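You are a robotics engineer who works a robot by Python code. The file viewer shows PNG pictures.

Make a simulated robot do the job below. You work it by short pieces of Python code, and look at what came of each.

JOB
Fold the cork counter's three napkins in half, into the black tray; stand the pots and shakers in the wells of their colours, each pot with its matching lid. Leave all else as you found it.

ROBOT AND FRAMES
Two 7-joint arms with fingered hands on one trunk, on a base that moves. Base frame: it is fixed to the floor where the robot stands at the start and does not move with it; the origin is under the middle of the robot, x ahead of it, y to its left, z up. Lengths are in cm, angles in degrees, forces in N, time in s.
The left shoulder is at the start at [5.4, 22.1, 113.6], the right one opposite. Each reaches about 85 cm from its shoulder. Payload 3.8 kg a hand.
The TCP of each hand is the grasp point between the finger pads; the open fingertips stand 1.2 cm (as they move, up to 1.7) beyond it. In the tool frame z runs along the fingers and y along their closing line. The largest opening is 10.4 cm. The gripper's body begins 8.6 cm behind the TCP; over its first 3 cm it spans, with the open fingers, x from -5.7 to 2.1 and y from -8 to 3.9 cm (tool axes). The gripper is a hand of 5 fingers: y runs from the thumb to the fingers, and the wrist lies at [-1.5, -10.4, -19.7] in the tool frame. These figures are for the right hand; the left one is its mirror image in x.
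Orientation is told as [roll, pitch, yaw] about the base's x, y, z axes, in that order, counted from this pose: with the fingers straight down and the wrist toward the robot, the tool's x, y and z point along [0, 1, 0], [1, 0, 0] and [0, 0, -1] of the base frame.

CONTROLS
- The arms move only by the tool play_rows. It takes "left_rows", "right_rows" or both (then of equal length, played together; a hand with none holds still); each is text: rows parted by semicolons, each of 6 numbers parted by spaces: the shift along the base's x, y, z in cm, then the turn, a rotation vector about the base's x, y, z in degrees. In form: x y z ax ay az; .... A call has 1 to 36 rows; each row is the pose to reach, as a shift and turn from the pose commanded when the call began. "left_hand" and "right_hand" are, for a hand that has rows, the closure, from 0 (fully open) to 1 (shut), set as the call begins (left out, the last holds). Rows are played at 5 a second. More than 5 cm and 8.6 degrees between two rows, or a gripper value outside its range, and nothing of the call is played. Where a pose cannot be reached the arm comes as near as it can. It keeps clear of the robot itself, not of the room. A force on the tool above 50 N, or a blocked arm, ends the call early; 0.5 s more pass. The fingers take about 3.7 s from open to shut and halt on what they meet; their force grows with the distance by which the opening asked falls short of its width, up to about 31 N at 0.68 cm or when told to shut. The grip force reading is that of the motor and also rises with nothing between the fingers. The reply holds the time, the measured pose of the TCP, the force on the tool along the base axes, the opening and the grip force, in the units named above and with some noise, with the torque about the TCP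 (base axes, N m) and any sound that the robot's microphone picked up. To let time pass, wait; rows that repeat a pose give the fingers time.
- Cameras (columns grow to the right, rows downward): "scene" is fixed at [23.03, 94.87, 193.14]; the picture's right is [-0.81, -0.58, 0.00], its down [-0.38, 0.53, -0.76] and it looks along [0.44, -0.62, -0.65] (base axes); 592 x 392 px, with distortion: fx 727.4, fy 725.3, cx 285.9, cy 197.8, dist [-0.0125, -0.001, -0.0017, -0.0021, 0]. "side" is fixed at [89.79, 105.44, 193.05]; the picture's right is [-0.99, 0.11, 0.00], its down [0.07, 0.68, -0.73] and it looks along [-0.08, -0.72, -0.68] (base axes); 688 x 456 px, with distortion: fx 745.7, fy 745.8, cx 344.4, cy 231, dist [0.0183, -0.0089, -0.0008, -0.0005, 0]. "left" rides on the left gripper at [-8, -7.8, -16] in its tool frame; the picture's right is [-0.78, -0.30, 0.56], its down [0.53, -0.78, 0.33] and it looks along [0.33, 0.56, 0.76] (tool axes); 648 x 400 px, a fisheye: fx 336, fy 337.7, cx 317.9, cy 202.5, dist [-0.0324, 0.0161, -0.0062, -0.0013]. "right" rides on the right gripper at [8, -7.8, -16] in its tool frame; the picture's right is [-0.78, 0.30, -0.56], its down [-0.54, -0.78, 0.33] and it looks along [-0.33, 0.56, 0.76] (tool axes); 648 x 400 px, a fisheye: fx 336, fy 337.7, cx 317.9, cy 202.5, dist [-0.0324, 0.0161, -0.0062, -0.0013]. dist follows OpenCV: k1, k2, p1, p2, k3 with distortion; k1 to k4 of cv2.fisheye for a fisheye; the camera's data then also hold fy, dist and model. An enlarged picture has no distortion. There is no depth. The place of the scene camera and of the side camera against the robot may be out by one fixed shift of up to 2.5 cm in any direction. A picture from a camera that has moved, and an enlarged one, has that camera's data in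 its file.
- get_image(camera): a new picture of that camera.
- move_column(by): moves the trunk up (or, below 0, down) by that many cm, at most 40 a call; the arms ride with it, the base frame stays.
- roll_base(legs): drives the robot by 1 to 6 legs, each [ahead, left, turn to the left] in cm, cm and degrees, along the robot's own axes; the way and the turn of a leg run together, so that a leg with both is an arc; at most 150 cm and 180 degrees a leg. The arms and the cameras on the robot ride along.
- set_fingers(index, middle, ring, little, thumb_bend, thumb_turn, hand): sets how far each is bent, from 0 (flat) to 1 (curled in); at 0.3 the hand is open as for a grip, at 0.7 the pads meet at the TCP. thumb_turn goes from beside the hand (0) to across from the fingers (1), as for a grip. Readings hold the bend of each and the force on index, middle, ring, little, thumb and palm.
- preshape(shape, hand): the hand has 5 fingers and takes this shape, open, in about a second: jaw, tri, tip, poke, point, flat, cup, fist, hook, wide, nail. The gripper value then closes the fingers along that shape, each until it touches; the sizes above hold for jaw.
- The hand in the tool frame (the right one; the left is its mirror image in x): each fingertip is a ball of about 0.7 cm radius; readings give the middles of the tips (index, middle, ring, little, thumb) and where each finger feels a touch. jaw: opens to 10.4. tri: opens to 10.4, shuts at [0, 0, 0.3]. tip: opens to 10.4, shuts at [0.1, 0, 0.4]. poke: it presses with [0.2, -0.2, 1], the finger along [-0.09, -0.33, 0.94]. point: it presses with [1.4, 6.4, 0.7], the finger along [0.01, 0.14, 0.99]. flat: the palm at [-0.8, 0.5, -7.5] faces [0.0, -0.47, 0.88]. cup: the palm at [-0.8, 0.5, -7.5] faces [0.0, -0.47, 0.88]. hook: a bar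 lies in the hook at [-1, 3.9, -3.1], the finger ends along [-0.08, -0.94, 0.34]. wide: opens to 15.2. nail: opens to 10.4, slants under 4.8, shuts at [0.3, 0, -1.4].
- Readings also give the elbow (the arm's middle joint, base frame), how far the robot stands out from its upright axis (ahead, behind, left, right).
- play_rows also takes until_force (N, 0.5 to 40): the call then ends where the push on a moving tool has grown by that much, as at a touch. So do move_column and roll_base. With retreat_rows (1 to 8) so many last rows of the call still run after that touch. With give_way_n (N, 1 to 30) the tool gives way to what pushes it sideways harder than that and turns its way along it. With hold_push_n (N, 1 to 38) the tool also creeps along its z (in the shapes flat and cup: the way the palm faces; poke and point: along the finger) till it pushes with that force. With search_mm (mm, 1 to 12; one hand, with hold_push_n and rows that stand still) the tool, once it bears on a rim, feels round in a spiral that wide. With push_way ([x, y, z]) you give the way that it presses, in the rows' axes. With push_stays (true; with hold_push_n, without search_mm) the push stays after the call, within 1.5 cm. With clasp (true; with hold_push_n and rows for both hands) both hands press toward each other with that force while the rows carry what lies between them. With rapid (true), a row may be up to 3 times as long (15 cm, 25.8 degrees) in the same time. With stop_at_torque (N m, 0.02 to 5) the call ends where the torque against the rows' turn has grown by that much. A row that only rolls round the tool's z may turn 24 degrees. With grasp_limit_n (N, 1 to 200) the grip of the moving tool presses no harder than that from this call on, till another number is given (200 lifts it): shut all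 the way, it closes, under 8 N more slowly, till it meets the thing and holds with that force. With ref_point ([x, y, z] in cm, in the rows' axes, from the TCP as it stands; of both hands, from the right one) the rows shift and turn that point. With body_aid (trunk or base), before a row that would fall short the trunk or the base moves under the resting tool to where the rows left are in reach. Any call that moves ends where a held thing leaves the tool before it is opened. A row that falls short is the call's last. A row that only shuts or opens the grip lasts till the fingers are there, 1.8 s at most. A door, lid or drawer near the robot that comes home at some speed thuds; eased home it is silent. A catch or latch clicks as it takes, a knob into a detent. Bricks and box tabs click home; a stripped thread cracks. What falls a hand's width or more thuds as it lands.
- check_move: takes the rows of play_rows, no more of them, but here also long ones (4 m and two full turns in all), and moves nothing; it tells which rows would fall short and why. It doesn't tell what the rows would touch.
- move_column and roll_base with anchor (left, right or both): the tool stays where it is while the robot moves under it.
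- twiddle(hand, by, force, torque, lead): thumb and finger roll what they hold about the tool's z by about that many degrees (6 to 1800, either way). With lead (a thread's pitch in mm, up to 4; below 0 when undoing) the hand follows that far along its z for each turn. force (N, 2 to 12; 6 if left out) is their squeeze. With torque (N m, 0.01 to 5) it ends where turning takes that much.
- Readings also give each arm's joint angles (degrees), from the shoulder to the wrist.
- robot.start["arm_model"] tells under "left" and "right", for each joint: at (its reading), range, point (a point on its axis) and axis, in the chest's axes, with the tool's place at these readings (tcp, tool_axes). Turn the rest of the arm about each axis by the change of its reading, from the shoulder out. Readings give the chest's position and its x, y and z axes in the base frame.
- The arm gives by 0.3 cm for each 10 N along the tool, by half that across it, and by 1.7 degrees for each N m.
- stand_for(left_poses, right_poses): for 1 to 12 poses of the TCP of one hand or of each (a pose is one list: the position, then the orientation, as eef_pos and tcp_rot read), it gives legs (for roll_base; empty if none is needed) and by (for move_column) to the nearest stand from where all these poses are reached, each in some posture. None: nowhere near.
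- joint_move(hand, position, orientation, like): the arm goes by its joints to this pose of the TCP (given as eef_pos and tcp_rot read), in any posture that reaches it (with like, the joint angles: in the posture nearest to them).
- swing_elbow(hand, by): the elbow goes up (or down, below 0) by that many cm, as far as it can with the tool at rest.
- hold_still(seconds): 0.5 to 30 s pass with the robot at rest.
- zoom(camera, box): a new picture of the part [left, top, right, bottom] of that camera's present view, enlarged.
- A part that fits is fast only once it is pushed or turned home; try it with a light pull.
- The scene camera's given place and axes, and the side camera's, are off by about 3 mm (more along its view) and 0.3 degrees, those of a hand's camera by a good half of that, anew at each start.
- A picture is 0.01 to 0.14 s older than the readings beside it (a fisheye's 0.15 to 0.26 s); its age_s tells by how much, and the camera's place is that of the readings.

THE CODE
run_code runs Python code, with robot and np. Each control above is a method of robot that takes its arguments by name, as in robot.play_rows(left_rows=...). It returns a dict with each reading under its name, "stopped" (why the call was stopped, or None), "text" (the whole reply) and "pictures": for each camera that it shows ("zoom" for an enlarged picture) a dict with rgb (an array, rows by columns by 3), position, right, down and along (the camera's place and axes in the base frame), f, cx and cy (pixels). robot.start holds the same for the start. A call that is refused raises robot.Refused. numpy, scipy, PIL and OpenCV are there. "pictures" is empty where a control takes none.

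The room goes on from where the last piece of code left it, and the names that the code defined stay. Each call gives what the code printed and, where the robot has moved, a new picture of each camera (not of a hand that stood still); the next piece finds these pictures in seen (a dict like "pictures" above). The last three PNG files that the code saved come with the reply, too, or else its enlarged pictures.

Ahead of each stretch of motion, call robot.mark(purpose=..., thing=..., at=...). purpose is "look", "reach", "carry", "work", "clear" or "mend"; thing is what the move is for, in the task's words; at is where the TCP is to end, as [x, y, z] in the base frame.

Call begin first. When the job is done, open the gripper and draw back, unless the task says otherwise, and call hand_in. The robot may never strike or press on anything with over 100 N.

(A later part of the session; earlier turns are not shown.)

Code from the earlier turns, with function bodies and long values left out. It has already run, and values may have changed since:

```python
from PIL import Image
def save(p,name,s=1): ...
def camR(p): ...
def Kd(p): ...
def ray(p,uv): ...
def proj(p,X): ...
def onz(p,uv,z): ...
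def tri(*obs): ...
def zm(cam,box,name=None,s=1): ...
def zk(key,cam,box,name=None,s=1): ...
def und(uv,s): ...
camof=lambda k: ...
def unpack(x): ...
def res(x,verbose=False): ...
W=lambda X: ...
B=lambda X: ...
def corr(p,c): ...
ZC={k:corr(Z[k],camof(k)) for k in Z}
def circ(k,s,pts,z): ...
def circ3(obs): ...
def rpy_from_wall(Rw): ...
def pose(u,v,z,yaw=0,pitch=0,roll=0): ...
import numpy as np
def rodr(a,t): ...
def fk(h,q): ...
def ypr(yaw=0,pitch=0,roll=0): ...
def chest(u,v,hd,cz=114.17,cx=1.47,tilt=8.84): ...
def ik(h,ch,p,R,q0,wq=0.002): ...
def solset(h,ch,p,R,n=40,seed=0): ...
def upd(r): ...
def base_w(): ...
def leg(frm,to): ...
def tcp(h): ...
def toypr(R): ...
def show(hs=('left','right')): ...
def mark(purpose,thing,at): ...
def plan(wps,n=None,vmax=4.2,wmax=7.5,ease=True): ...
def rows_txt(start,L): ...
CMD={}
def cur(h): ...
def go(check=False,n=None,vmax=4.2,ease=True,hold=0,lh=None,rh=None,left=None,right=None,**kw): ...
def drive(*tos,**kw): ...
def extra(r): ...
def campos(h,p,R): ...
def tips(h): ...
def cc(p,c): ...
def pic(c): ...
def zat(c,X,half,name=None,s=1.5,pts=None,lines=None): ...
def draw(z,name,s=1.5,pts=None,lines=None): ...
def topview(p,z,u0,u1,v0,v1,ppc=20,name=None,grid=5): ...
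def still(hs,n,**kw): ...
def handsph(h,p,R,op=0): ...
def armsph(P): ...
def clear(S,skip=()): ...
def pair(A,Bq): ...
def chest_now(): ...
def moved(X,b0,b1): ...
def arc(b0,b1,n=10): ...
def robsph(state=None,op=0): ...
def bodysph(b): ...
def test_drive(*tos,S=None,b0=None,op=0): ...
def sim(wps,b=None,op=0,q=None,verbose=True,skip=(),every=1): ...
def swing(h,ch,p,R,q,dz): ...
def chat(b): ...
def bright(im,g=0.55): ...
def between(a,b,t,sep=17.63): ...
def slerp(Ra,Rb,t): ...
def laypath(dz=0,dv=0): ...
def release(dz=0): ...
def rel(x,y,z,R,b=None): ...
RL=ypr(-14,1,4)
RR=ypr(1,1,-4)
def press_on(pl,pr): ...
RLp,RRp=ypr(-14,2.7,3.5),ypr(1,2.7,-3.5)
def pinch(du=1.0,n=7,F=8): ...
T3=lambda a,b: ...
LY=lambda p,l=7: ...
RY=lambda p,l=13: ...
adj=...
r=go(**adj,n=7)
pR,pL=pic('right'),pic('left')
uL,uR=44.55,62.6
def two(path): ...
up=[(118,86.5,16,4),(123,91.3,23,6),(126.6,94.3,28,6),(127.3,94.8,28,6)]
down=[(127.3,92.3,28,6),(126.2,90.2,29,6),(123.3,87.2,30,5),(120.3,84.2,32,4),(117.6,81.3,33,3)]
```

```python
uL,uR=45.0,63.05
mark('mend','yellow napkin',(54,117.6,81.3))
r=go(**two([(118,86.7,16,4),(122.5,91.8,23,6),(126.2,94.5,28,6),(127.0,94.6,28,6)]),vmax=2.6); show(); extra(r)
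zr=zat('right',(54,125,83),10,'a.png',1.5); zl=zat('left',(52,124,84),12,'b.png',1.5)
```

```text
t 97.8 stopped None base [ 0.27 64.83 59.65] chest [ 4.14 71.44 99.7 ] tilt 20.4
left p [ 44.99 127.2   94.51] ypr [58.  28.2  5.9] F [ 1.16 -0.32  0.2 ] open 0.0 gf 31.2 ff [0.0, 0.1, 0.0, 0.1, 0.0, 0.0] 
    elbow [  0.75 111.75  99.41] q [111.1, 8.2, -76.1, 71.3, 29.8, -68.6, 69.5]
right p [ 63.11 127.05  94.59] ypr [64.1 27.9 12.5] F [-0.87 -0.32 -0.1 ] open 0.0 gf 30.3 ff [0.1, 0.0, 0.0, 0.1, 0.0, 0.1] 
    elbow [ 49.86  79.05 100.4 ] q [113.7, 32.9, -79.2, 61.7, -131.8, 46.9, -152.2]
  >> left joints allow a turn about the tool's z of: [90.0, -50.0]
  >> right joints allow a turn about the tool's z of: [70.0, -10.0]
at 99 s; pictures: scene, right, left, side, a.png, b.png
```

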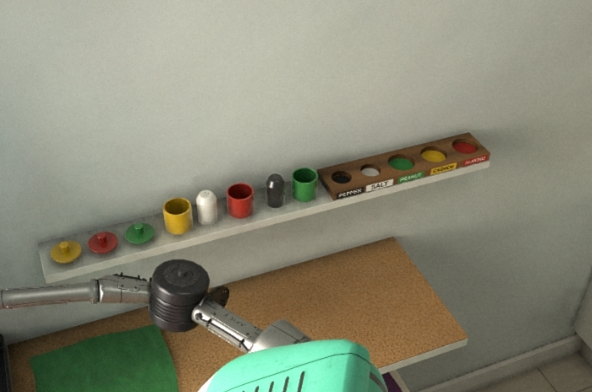

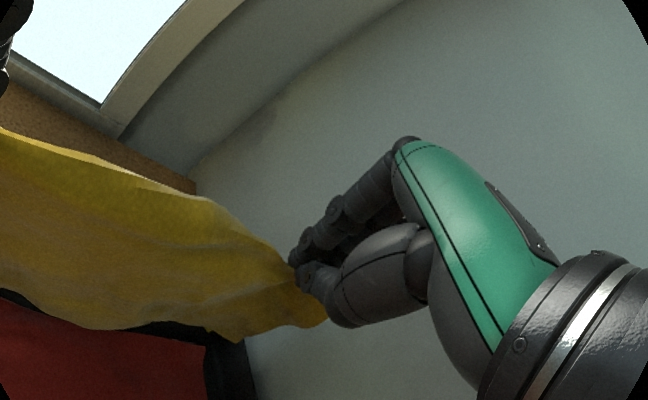

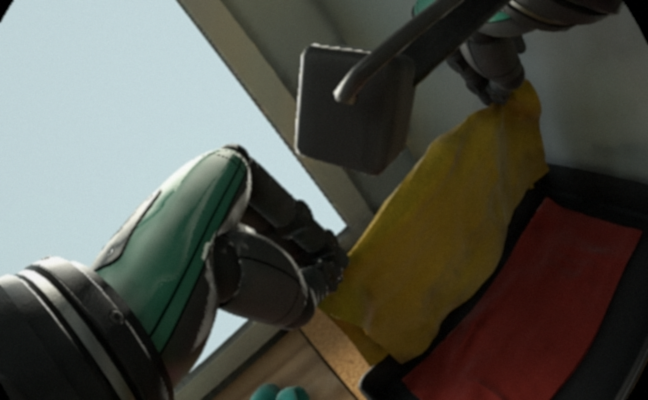

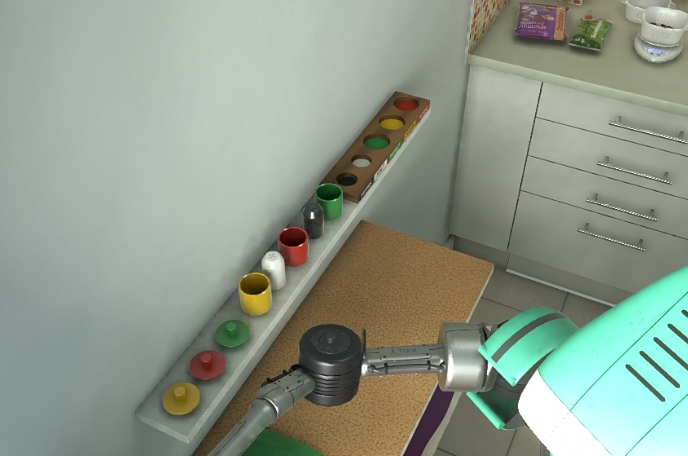

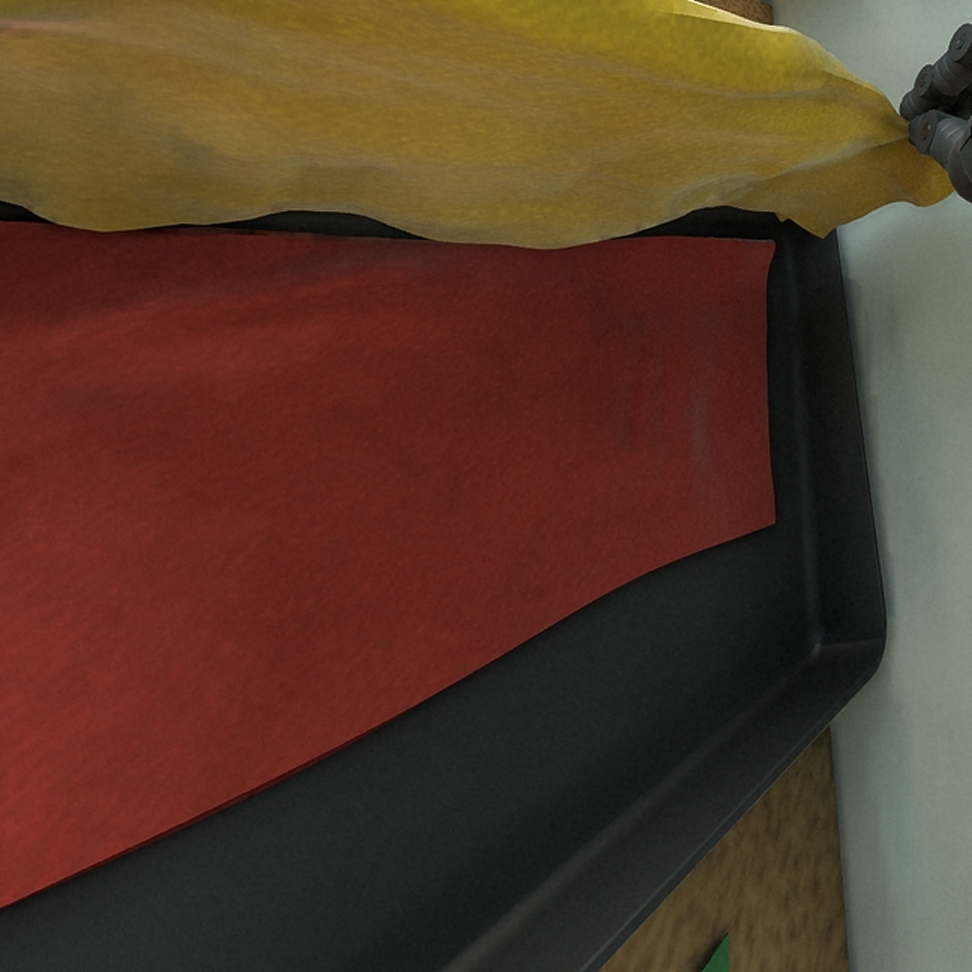

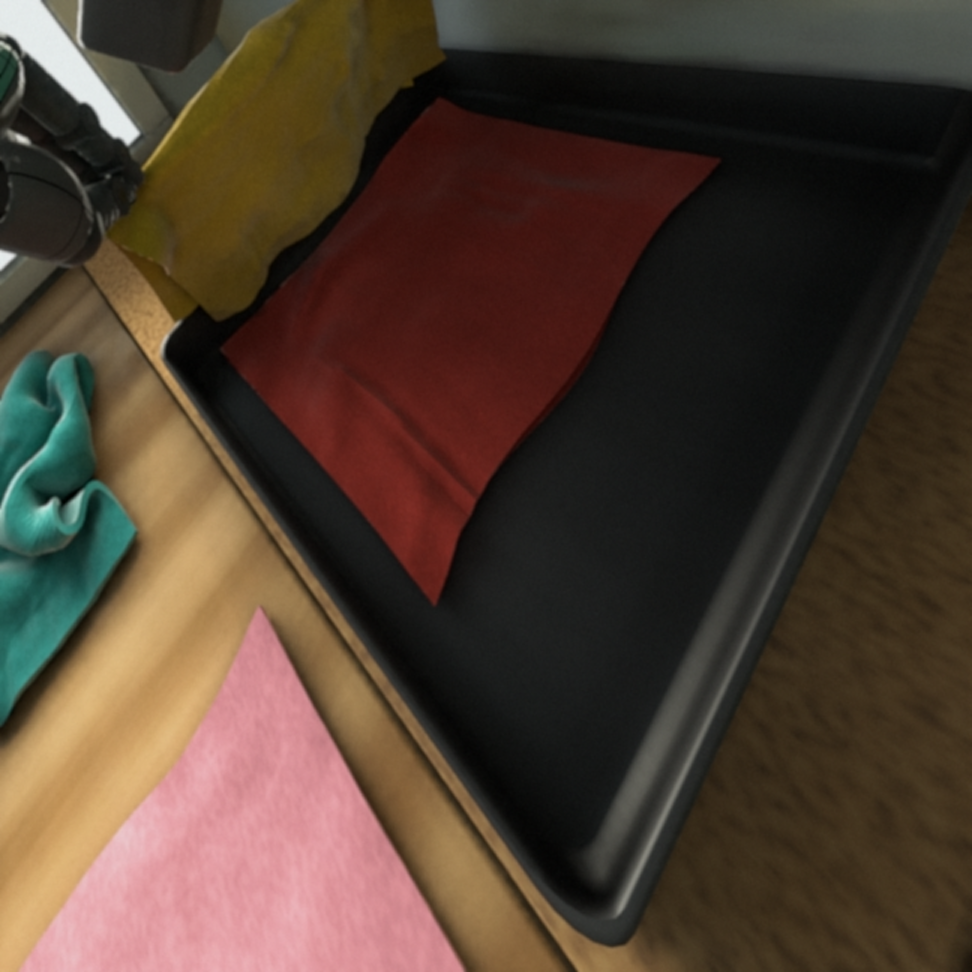

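```python
print(onz(zl,und((216,319),1.5),80.6),onz(zl,und((178,319),1.5),83.6),tri((zr,und((823,236),1.5)),(zl,und((444,59),1.5))),tri((zr,und((780,222),1.5)),(zl,und((414,84),1.5))))
down=[(126.4,92.6,28,6),(125.7,90.6,29,6),(123.0,87.5,30,5),(120.1,84.4,32,4),(117.3,81.3,33,3)]
r=go(**two(down),vmax=1.8); show(); extra(r)
pR,pL=pic('right'),pic('left')
zr=zat('right',(55,121,79),9,'a.png',1.5); zl=zat('left',(53,121,79),11,'b.png',1.5)
Image.fromarray(bright(np.hstack([topview(p,79.2,36,73,104,135,18) for p in(pL,pR)]),0.7)).save('c.png')
```

```text
[ 44.29 128.31  80.6 ] [ 42.59 128.13  83.6 ] (array([ 67.36, 126.11,  83.14]), [0.12, 0.12]) (array([ 65.03, 127.01,  82.57]), [0.27, 0.27])
t 101.5 stopped None base [ 0.27 64.83 59.65] chest [ 4.18 71.45 99.61] tilt 20.5
left p [ 45.03 117.52  81.15] ypr [57.9 33.1  3.1] F [ 0.75 -0.23  0.4 ] open 0.0 gf 31.1 ff [0.1, 0.0, 0.0, 0.1, 0.0, 0.1] 
    elbow [  1.23 111.01  92.82] q [99.7, 6.9, -88.8, 87.2, 9.5, -78.2, 89.6]
right p [ 63.06 117.35  81.27] ypr [64.1 33.3 12.6] F [-0.82 -0.76  0.4 ] open 0.0 gf 31.2 ff [0.0, 0.0, 0.0, 0.0, 0.0, 0.1] 
    elbow [53.88 67.25 93.8 ] q [94.9, 56.8, -79.5, 93.3, -160.0, 38.9, -125.1]
  >> left joints allow a turn about the tool's z of: [70.0, -70.0]
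  >> right joints allow a turn about the tool's z of: [0.0, -20.0]
at 102 s; pictures: scene, right, left, side, a.png, b.png, c.png
```

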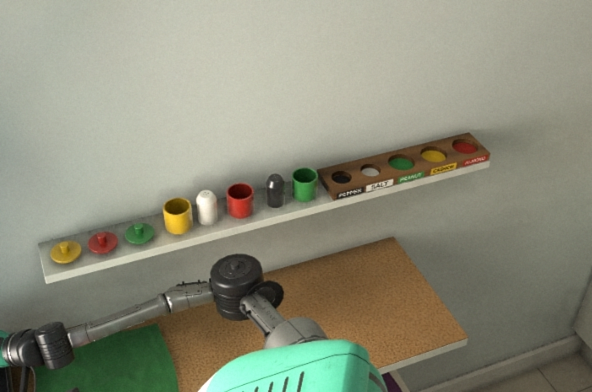

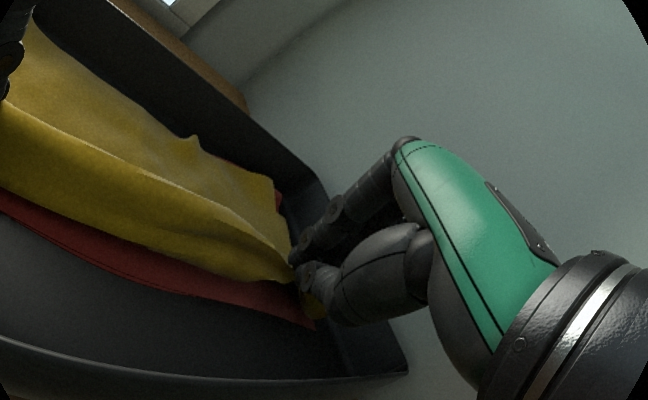

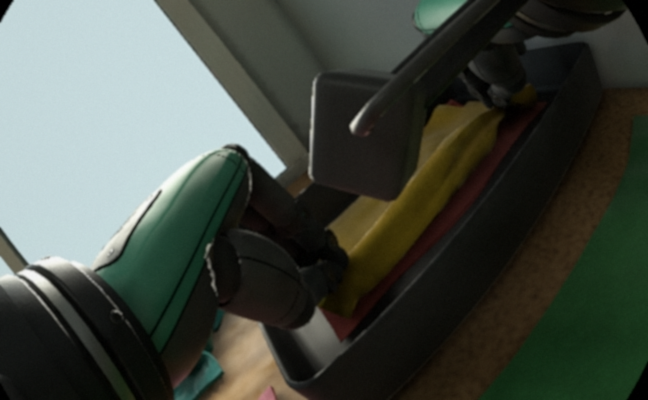

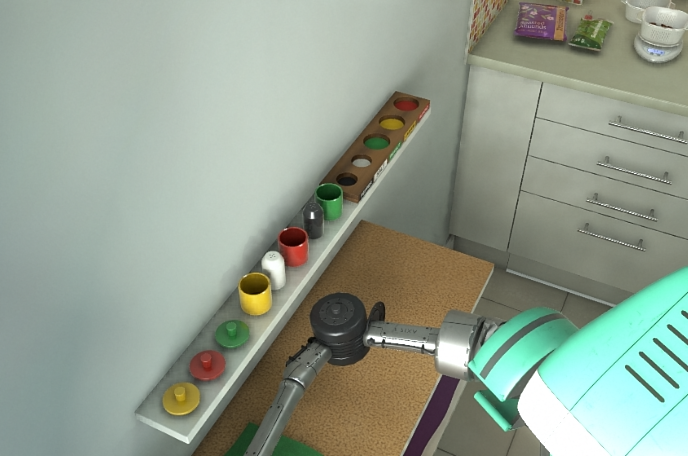

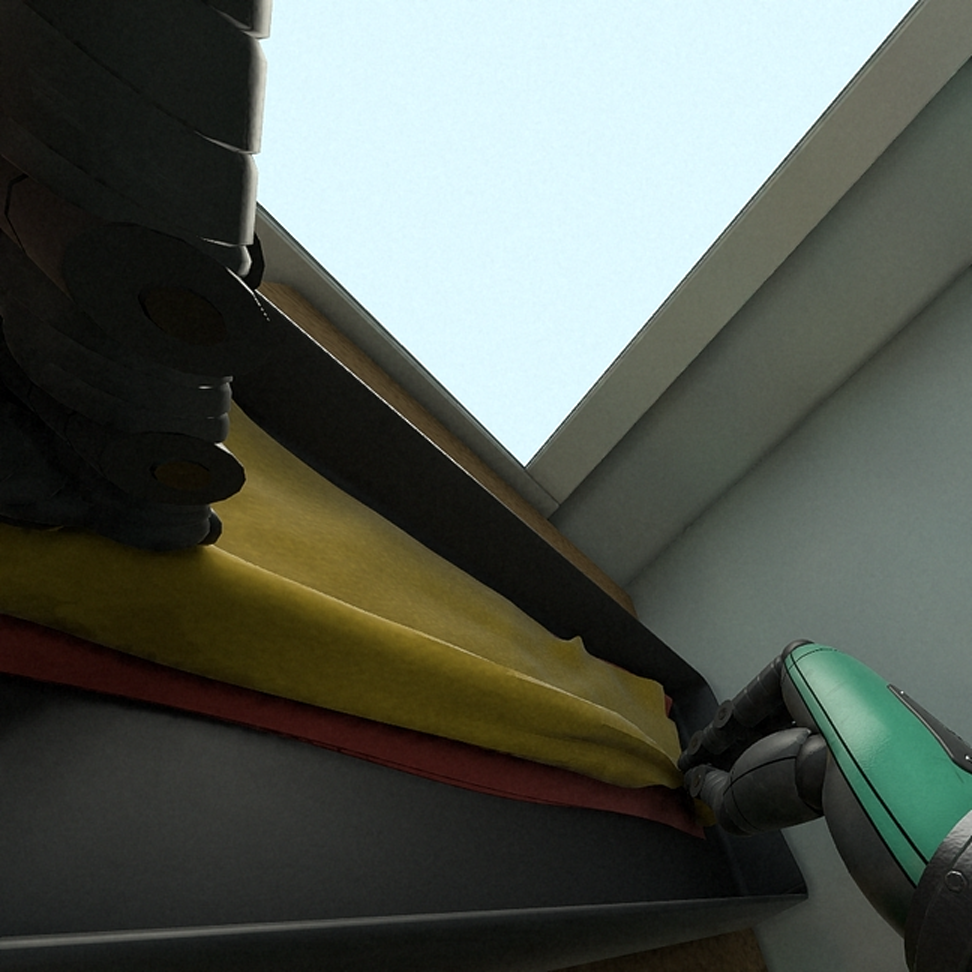

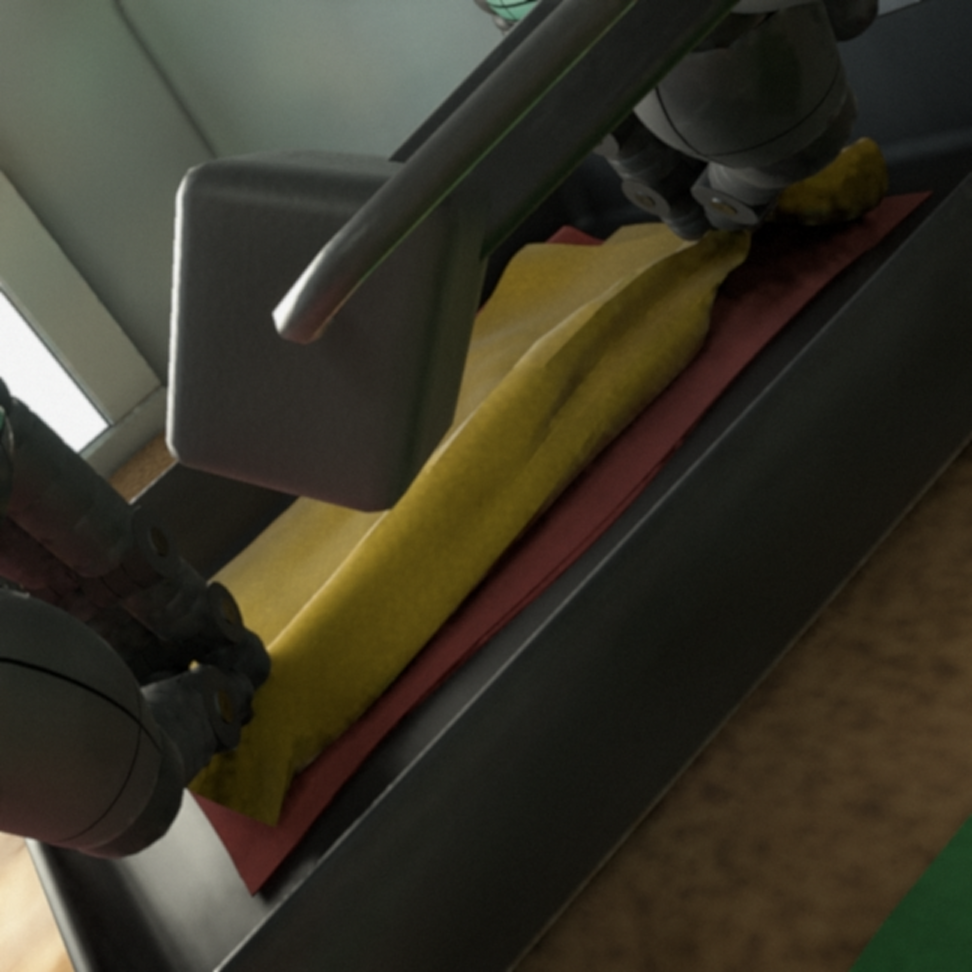

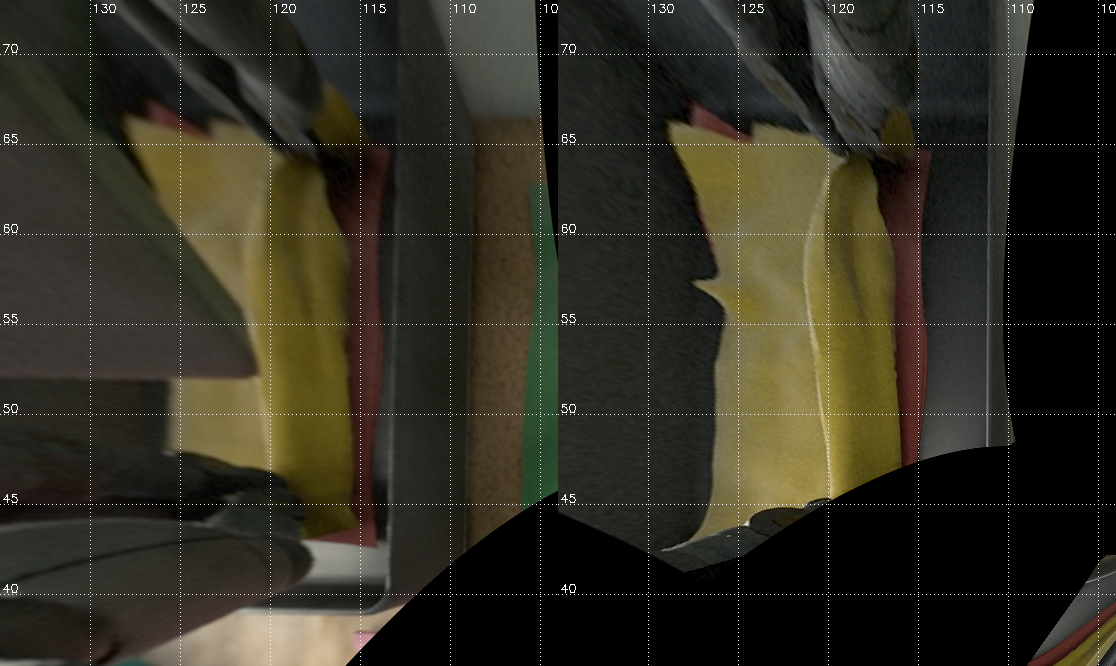

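```python
adj=dict(left=[((uL+0.2,116.0,81.0),LY(22,3))],right=[((uR+0.1,115.2,81.1),RY(20,12))])
_=sim(adj,every=5)
r=go(**adj,n=5); show(); extra(r)
pR,pL=pic('right'),pic('left')
zr=zat('right',(55,121,79),9,'a.png',1.5); zl=zat('left',(53,121,79),11,'b.png',1.5)
Image.fromarray(bright(np.hstack([topview(p,79.2,36,73,104,135,18) for p in(pL,pR)]),0.7)).save('c.png')
```

```text
l [ 45. 117.  81.] e0.0 H(-0.2, 'trayFr', 12) A(10.9, 'table', 0) el[  1. 111.  93.]| r [ 63. 117.  81.] e0.0 H(0.6, 'trayN', 27) A(3.4, 'shelf', 0) el[54. 67. 94.]| (3.1, (19, 31))
 l [ 45. 116.  81.] e0.0 H(0.0, 'trayFr', 12) A(11.5, 'table', 0) el[  2. 111.  94.]| r [ 63. 115.  81.] e0.0 H(0.6, 'trayN', 27) A(2.4, 'shelf', 0) el[54. 68. 96.]| (2.6, (19, 31))
{'left': array([101.,   5., -84.,  84.,  22., -79.,  82.]), 'right': array([ 102.,   56.,  -82.,   91., -139.,   49., -139.])}
t 103.2 stopped None base [ 0.27 64.83 59.65] chest [ 4.17 71.44 99.65] tilt 20.5
left p [ 45.15 116.06  80.94] ypr [58.2 21.9  3. ] F [0.7  0.21 0.3 ] open 0.0 gf 31.0 ff [0.0, 0.1, 0.0, 0.0, 0.1, 0.0] 
    elbow [  2.28 110.5   93.7 ] q [100.8, 4.5, -84.3, 83.5, 22.5, -79.3, 82.4]
right p [ 63.21 115.2   81.04] ypr [64.  19.9 11.8] F [-0.54  0.84 -0.5 ] open 0.0 gf 31.1 ff [0.0, 0.0, 0.0, 0.0, 0.1, 0.1] 
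    elbow [53.93 68.09 95.79] q [101.6, 55.8, -81.8, 90.9, -138.5, 48.7, -139.4]
  >> left joints allow a turn about the tool's z of: [130.0, -60.0]
  >> right joints allow a turn about the tool's z of: [130.0, -20.0]
at 104 s; pictures: scene, right, left, side, a.png, b.png, c.png
```

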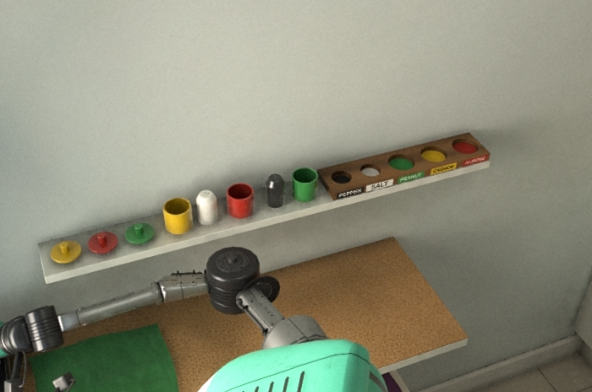

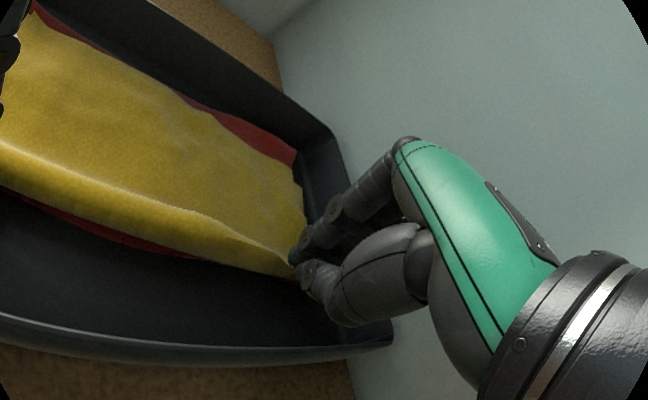

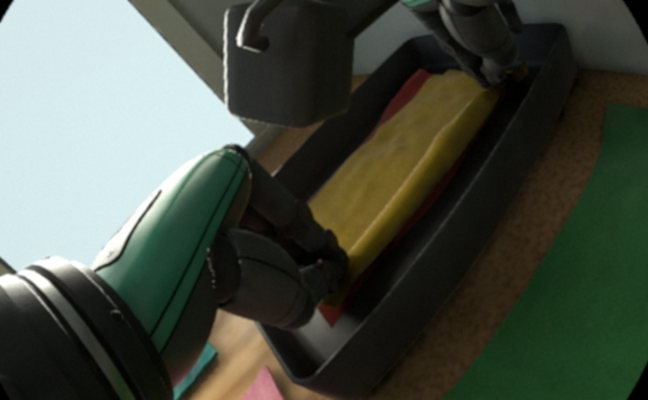

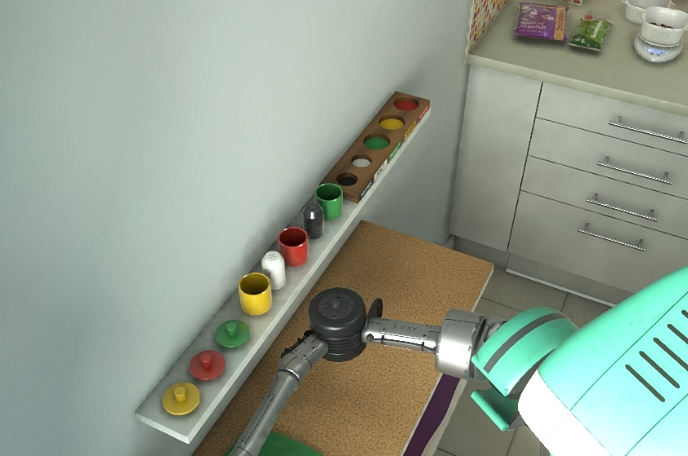

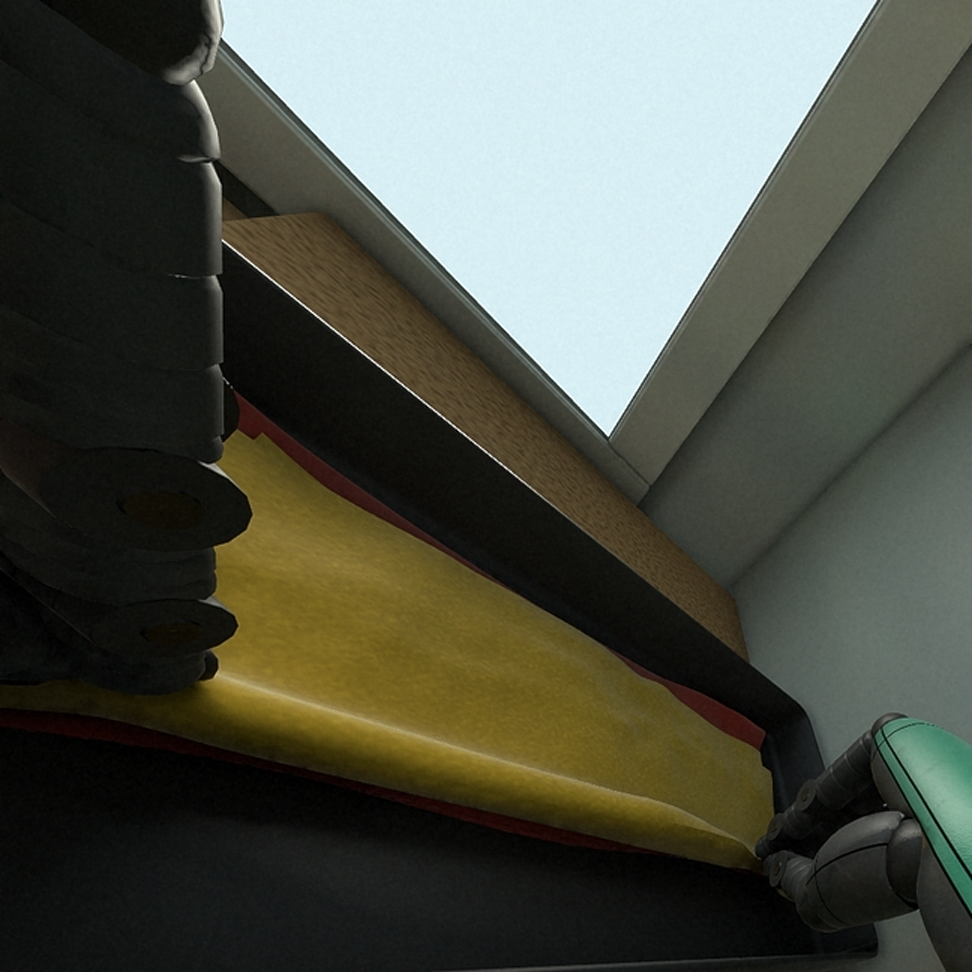

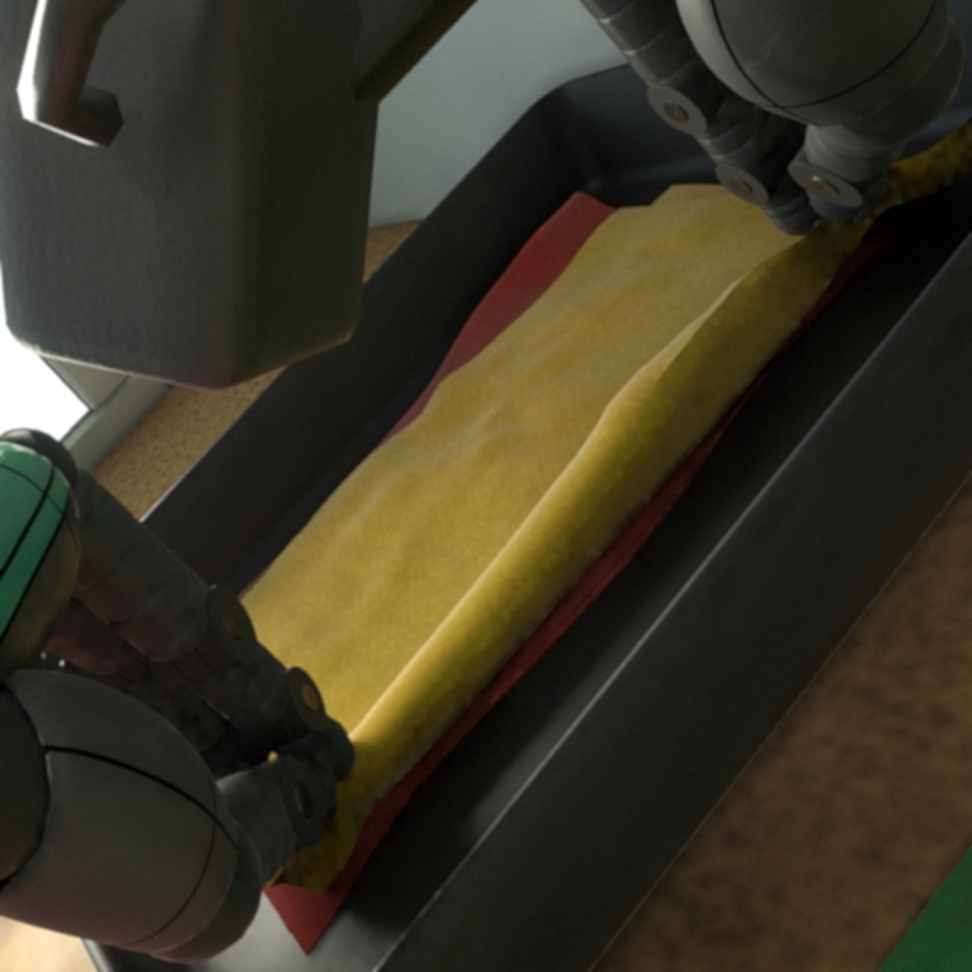

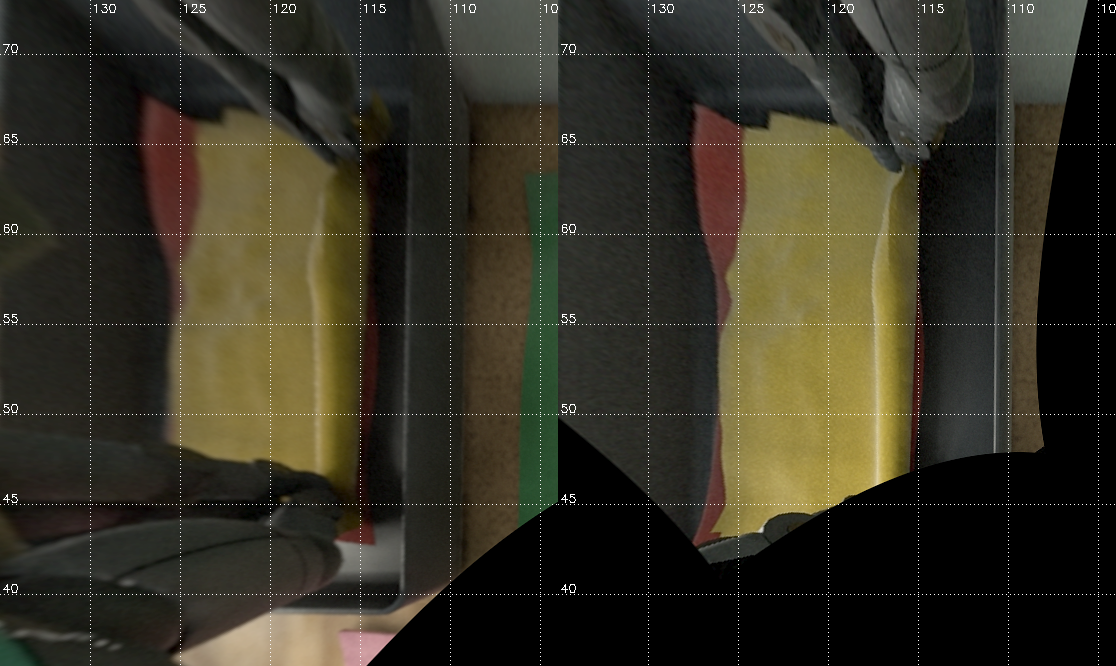

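```python
mark('clear','yellow napkin',(50,119,91))
def release(steps,c=0.78):
    (pl,Rl),(pr,Rr)=cur('left'),cur('right')
    out={'left':[],'right':[]}
    for dv,z,du in steps:
        out['left'].append((pl+[du,dv,z],Rl)); out['right'].append((pr+[du,dv,z],Rr))
    r=upd(robot.play_rows(left_rows=rows_txt((pl,Rl),out['left']),right_rows=rows_txt((pr,Rr),out['right']),left_hand=c,right_hand=c))
    CMD.clear(); return r
r=release(((0,0.1,0),(0,0.25,0),(0,0.5,0),(0,0.9,0),(0,1.8,0),(0.2,3.5,-0.2),(0.8,5.8,-0.8),(1.8,8,-2),(2.8,9.3,-3.5),(3.2,9.8,-4.5))); show(); extra(r)
pR,pL=pic('right'),pic('left')
Image.fromarray(bright(np.hstack([topview(p,79.2,36,73,104,135,18) for p in(pL,pR)]),0.7)).save('c.png')
zr=zat('right',(54,120,79),12,'a.png',1.5); zl=zat('left',(54,120,79),12,'b.png',1.5)
```

```text
t 106.7 stopped None base [ 0.27 64.83 59.65] chest [ 4.15 71.44 99.72] tilt 20.4
left p [ 40.66 119.23  90.73] ypr [58.2 22.   3. ] F [ 0.11 -0.17  0.  ] open 2.26 gf 0.1 ff [0.1, 0.0, 0.0, 0.0, 0.1, 0.0] 
    elbow [ -1.61 112.86  97.71] q [107.7, 13.3, -76.2, 91.3, 31.4, -83.7, 74.0]
right p [ 58.72 118.41  90.91] ypr [63.9 20.  11.8] F [-0.25 -0.16  0.  ] open 2.15 gf 0.0 ff [0.0, 0.0, 0.0, 0.1, 0.0, 0.1] 
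    elbow [53.14 72.1  99.29] q [111.5, 47.8, -79.3, 89.0, -132.0, 60.9, -142.3]
  >> left joints allow a turn about the tool's z of: [130.0, -70.0]
  >> right joints allow a turn about the tool's z of: [120.0, -20.0]
at 107 s; pictures: scene, right, left, side, c.png, a.png, b.png
```

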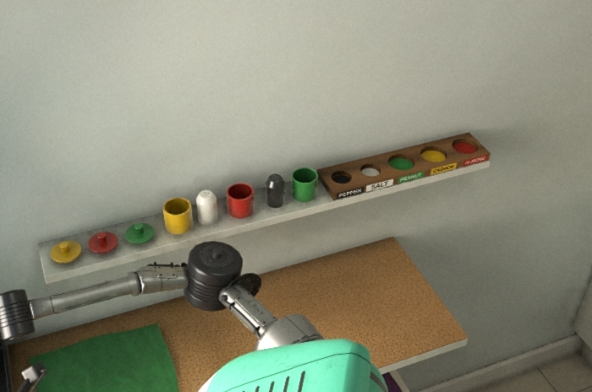

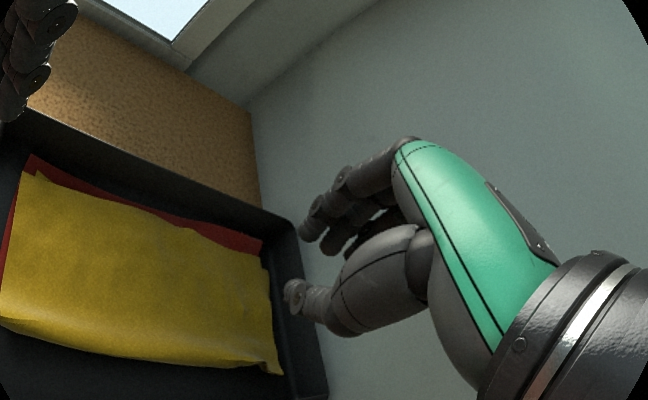

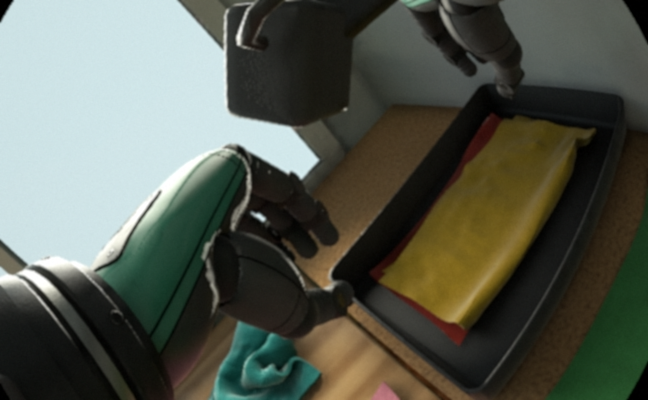

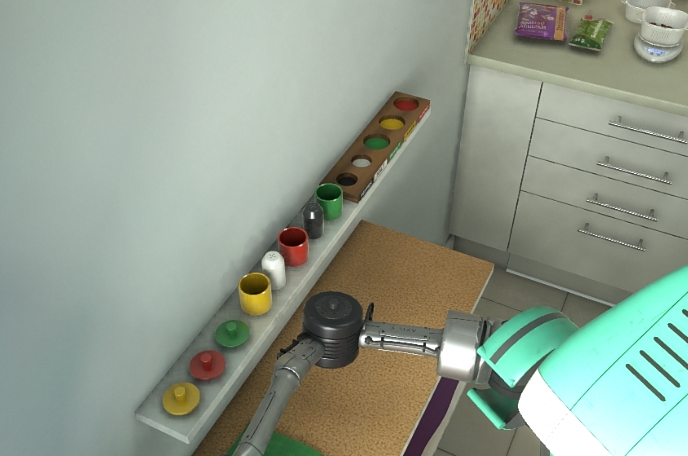

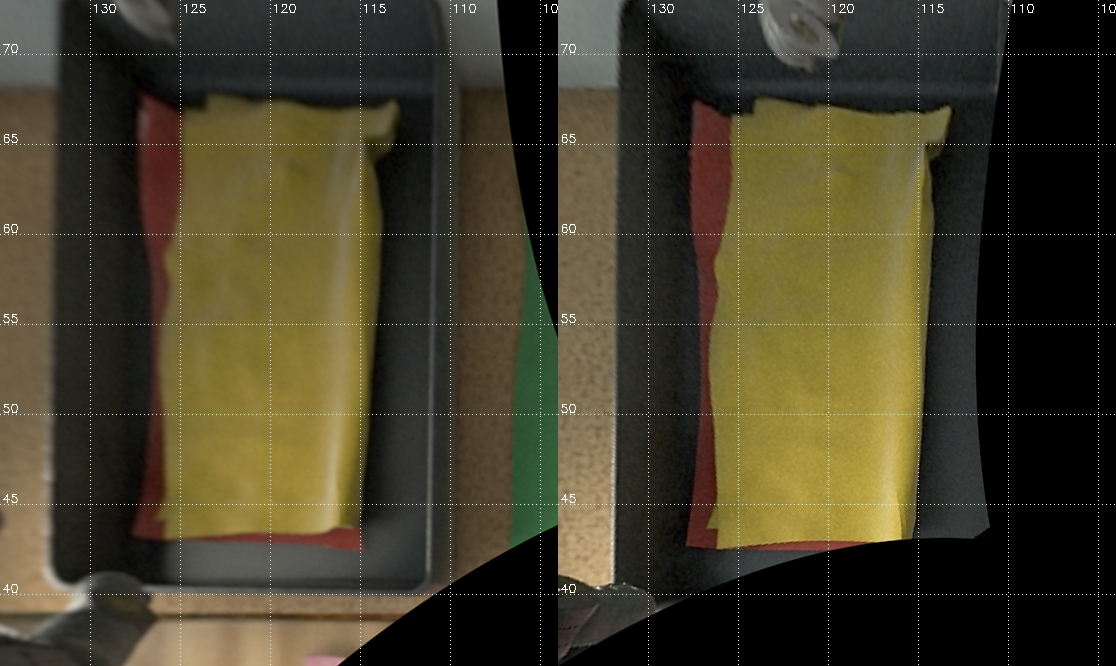

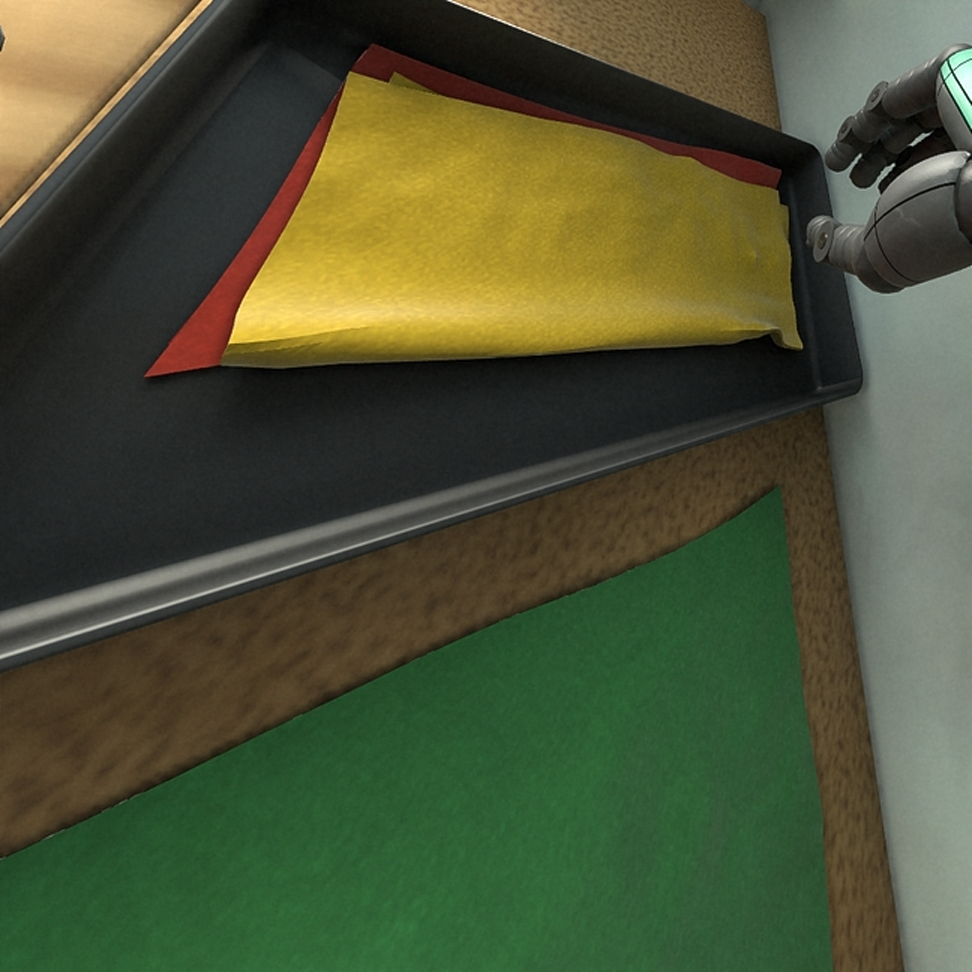

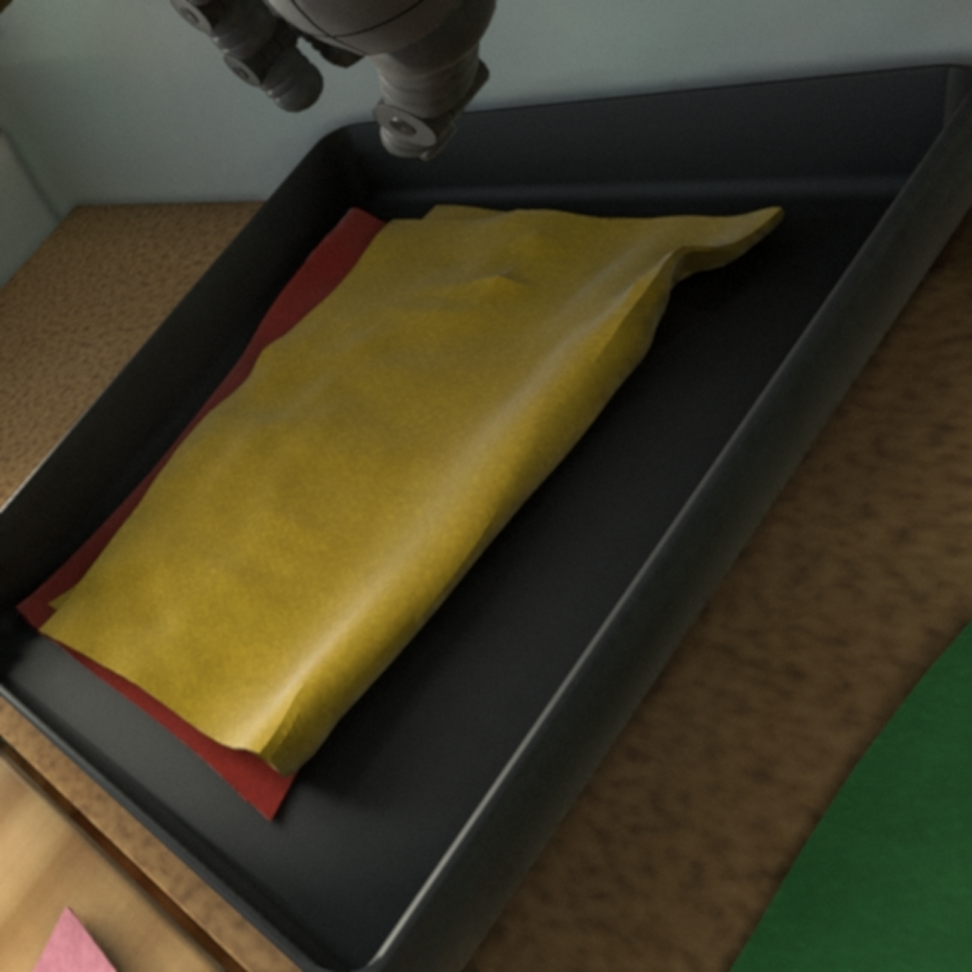

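```python
G=(-10.5,66.5,23)
def relto(p,R,b_to,b_now=None):
    q,Rz=moved(p,b_to,base_w() if b_now is None else b_now); return q,Rz@R
back=dict(left=[relto((46.5,103.5,90),RLp,G)],right=[relto((46.5,84.5,90),RRp,G)])
qq,state=sim(back,op=4,every=3)
test_drive(G,S=robsph(state,op=4))
_=sim(dict(left=[((52.6,103.1,79),RLp),((52.6,103.1,90),RL),((49,103.1,96),RL)],right=[((52.3,85.3,79),RRp),((52.3,85.3,90),RR),((49,85.3,96),RR)]),b=G,q=qq,op=4,every=3,skip=('counter',))
```

```text
l [ 40. 120.  91.] e0.0 H(7.0, 'trayFr', 25) A(15.6, 'table', 0) el[ -3. 113.  98.]| r [ 58. 118.  91.] e0.0 H(7.2, 'wall', 12) A(2.2, 'shelf', 0) el[53. 72. 99.]| (2.8, (22, 31))
 l [ 35. 122.  91.] e0.0 H(8.6, 'trayFr', 0) A(15.2, 'table', 0) el[ -8. 115.  97.]| r [ 51. 117.  91.] e0.0 H(7.7, 'trayN', 25) A(2.7, 'shelf', 0) el[ 53.  74. 100.]| (1.7, (31, 31))
 l [ 31. 125.  90.] e0.0 H(10.2, 'trayFr', 0) A(15.1, 'table', 0) el[-13. 115.  97.]| r [ 45. 115.  90.] e0.0 H(7.2, 'trayFr', 25) A(3.7, 'shelf', 0) el[ 51.  76. 100.]| (0.2, (31, 31))
 l [ 26. 127.  90.] e0.0 H(12.9, 'table', 25) A(15.1, 'table', 0) el[-15. 115.  97.]| r [ 38. 114.  90.] e0.0 H(7.2, 'trayFr', 4) A(5.4, 'shelf', 0) el[ 50.  79. 100.]| (1.5, (31, 31))
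 l [ 24. 129.  90.] e0.0 H(12.9, 'table', 25) A(15.1, 'table', 0) el[-16. 115.  97.]| r [ 35. 113.  90.] e0.0 H(7.3, 'trayFr', 4) A(6.3, 'shelf', 0) el[ 49.  80. 100.]| (2.8, (31, 31))
{'left': array([104.,  42., -63.,  87.,  82., -72.,   7.]), 'right': array([ 113.,   29.,  -75.,  106., -125.,  105.,  -91.])}
(-10.5, 66.5, 23) {'left': (6.9, 'trayN', 25), 'right': (6.5, 'shelf', 33), 'body': (4.7, 'table', 10)}
 l [ 47. 103.  88.] e0.0 H(7.4, 'trayN', 8) A(14.5, 'table', 0) el[  7. 116.  96.]| r [47. 85. 88.] e0.0 H(10.9, 'shelf', 14) A(17.3, 'shelf', 0) el[ 38.  50. 100.]| (2.7, (31, 31))
 l [ 51. 103.  81.] e0.0 H(3.0, 'trayN', 12) A(12.0, 'table', 0) el[  9. 115.  94.]| r [51. 85. 81.] e0.0 H(11.2, 'brL', 3) A(17.6, 'shelf', 0) el[38. 50. 97.]| (2.0, (31, 31))
 l [ 53. 103.  79.] e0.0 H(3.0, 'trayN', 13) A(11.2, 'table', 0) el[ 10. 113.  93.]| r [52. 85. 79.] e0.0 H(11.0, 'brL', 16) A(17.4, 'shelf', 6) el[38. 50. 96.]| (1.6, (31, 31))
 l [ 53. 103.  83.] e0.0 H(3.8, 'trayN', 12) A(13.2, 'table', 0) el[ 11. 113.  95.]| r [52. 85. 83.] e0.0 H(8.8, 'brL', 3) A(17.0, 'shelf', 6) el[38. 50. 98.]| (1.7, (31, 31))
 l [ 53. 103.  91.] e0.0 H(5.9, 'shelf', 3) A(16.7, 'table', 0) el[ 12. 112.  99.]| r [52. 85. 91.] e0.0 H(5.3, 'shelf', 3) A(17.3, 'shelf', 1) el[ 38.  51. 101.]| (1.8, (31, 31))
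 l [ 50. 103.  95.] e0.0 H(7.2, 'shelf', 2) A(18.4, 'table', 0) el[ 11. 113. 100.]| r [50. 85. 95.] e0.0 H(6.4, 'shelf', 14) A(17.7, 'shelf', 0) el[ 38.  52. 103.]| (1.8, (31, 31))
 l [ 49. 103.  96.] e0.0 H(7.7, 'shelf', 2) A(18.6, 'table', 0) el[ 10. 114. 101.]| r [49. 85. 96.] e0.0 H(7.0, 'shelf', 14) A(17.8, 'shelf', 0) el[ 37.  52. 103.]| (1.8, (31, 31))
{'left': array([112.,  32., -63.,  72.,  85., -79.,   4.]), 'right': array([ 119.,   26.,  -72.,   94., -120.,  105.,  -98.])}
at 107 s; pictures: none, as the robot has not moved
```

```python
G=(-11,66.5,21)
back=dict(left=[relto((46.5,105.5,90),RLp,G)],right=[relto((46.5,83.5,90),RRp,G)])
qq,state=sim(back,op=4,every=3)
test_drive(G,S=robsph(state,op=4))
mark('reach','green napkin',(52.4,94.2,78.8))
r=go(**back,lh=0.61,rh=0.61); extra(r)
r=drive(G); show(); extra(r)
pR,pL=pic('right'),pic('left')
Image.fromarray(np.hstack([topview(p,78.3,36,70,78,112,18) for p in(pL,pR)])).save('c.png')
Image.fromarray(np.hstack([topview(p,78.3,36,70,78,112,18) for p in(ZC['R_yel'],ZC['sc_grn'])])).save('b.png')
```

```text
l [ 40. 120.  91.] e0.0 H(7.0, 'trayFr', 25) A(15.6, 'table', 0) el[ -3. 113.  98.]| r [ 58. 118.  91.] e0.0 H(7.3, 'wall', 12) A(2.2, 'shelf', 0) el[53. 72. 99.]| (2.9, (22, 31))
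 l [ 35. 123.  91.] e0.0 H(8.9, 'trayFr', 0) A(15.2, 'table', 0) el[ -9. 115.  97.]| r [ 51. 117.  91.] e0.0 H(7.8, 'trayN', 25) A(2.7, 'shelf', 0) el[ 52.  74. 100.]| (1.6, (31, 31))
 l [ 29. 126.  90.] e0.0 H(11.5, 'trayFr', 0) A(15.0, 'table', 0) el[-14. 115.  97.]| r [ 44. 116.  90.] e0.0 H(7.1, 'trayFr', 25) A(3.9, 'shelf', 0) el[ 51.  76. 100.]| (1.3, (31, 31))
 l [ 23. 130.  90.] e0.0 H(12.9, 'table', 25) A(15.1, 'table', 0) el[-17. 115.  97.]| r [ 37. 115.  90.] e0.0 H(7.2, 'trayFr', 4) A(5.7, 'shelf', 0) el[ 50.  80. 100.]| (4.1, (31, 31))
 l [ 21. 131.  90.] e0.0 H(12.9, 'table', 25) A(15.1, 'table', 0) el[-18. 115.  97.]| r [ 35. 114.  90.] e0.0 H(7.4, 'trayFr', 8) A(6.6, 'shelf', 0) el[ 49.  81. 100.]| (5.8, (31, 31))
{'left': array([104.,  45., -63.,  85.,  84., -72.,   4.]), 'right': array([ 113.,   28.,  -75.,  104., -125.,  103.,  -92.])}
(-11, 66.5, 21) {'left': (6.9, 'trayFr', 25), 'right': (6.8, 'shelf', 33), 'body': (4.8, 'table', 10)}
  >> left joints allow a turn about the tool's z of: [70.0, -140.0]
  >> right joints allow a turn about the tool's z of: [110.0, -70.0]
t 111.2 stopped None base [-10.49  67.15  20.85] chest [-3.98 69.55 99.63] tilt 20.5
left p [ 46.37 105.84  90.01] ypr [-14.1   2.7   3.7] F [-0.34 -0.22  0.2 ] open 3.94 gf 0.1 ff [0.1, 0.1, 0.1, 0.0, 0.1, 0.0] 
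    elbow [  5.92 117.01  96.81] q [103.2, 44.8, -61.4, 85.0, 83.6, -72.9, 3.7]
right p [46.33 83.88 89.95] ypr [ 1.3  2.5 -3.3] F [ 0.25  0.16 -0.6 ] open 3.89 gf 0.0 ff [0.1, 0.0, 0.0, 0.1, 0.1, 0.0] 
    elbow [ 36.6   49.21 100.4 ] q [113.3, 28.2, -75.3, 104.3, -124.3, 103.2, -92.3]
at 111 s; pictures: scene, right, left, side, c.png, b.png
```

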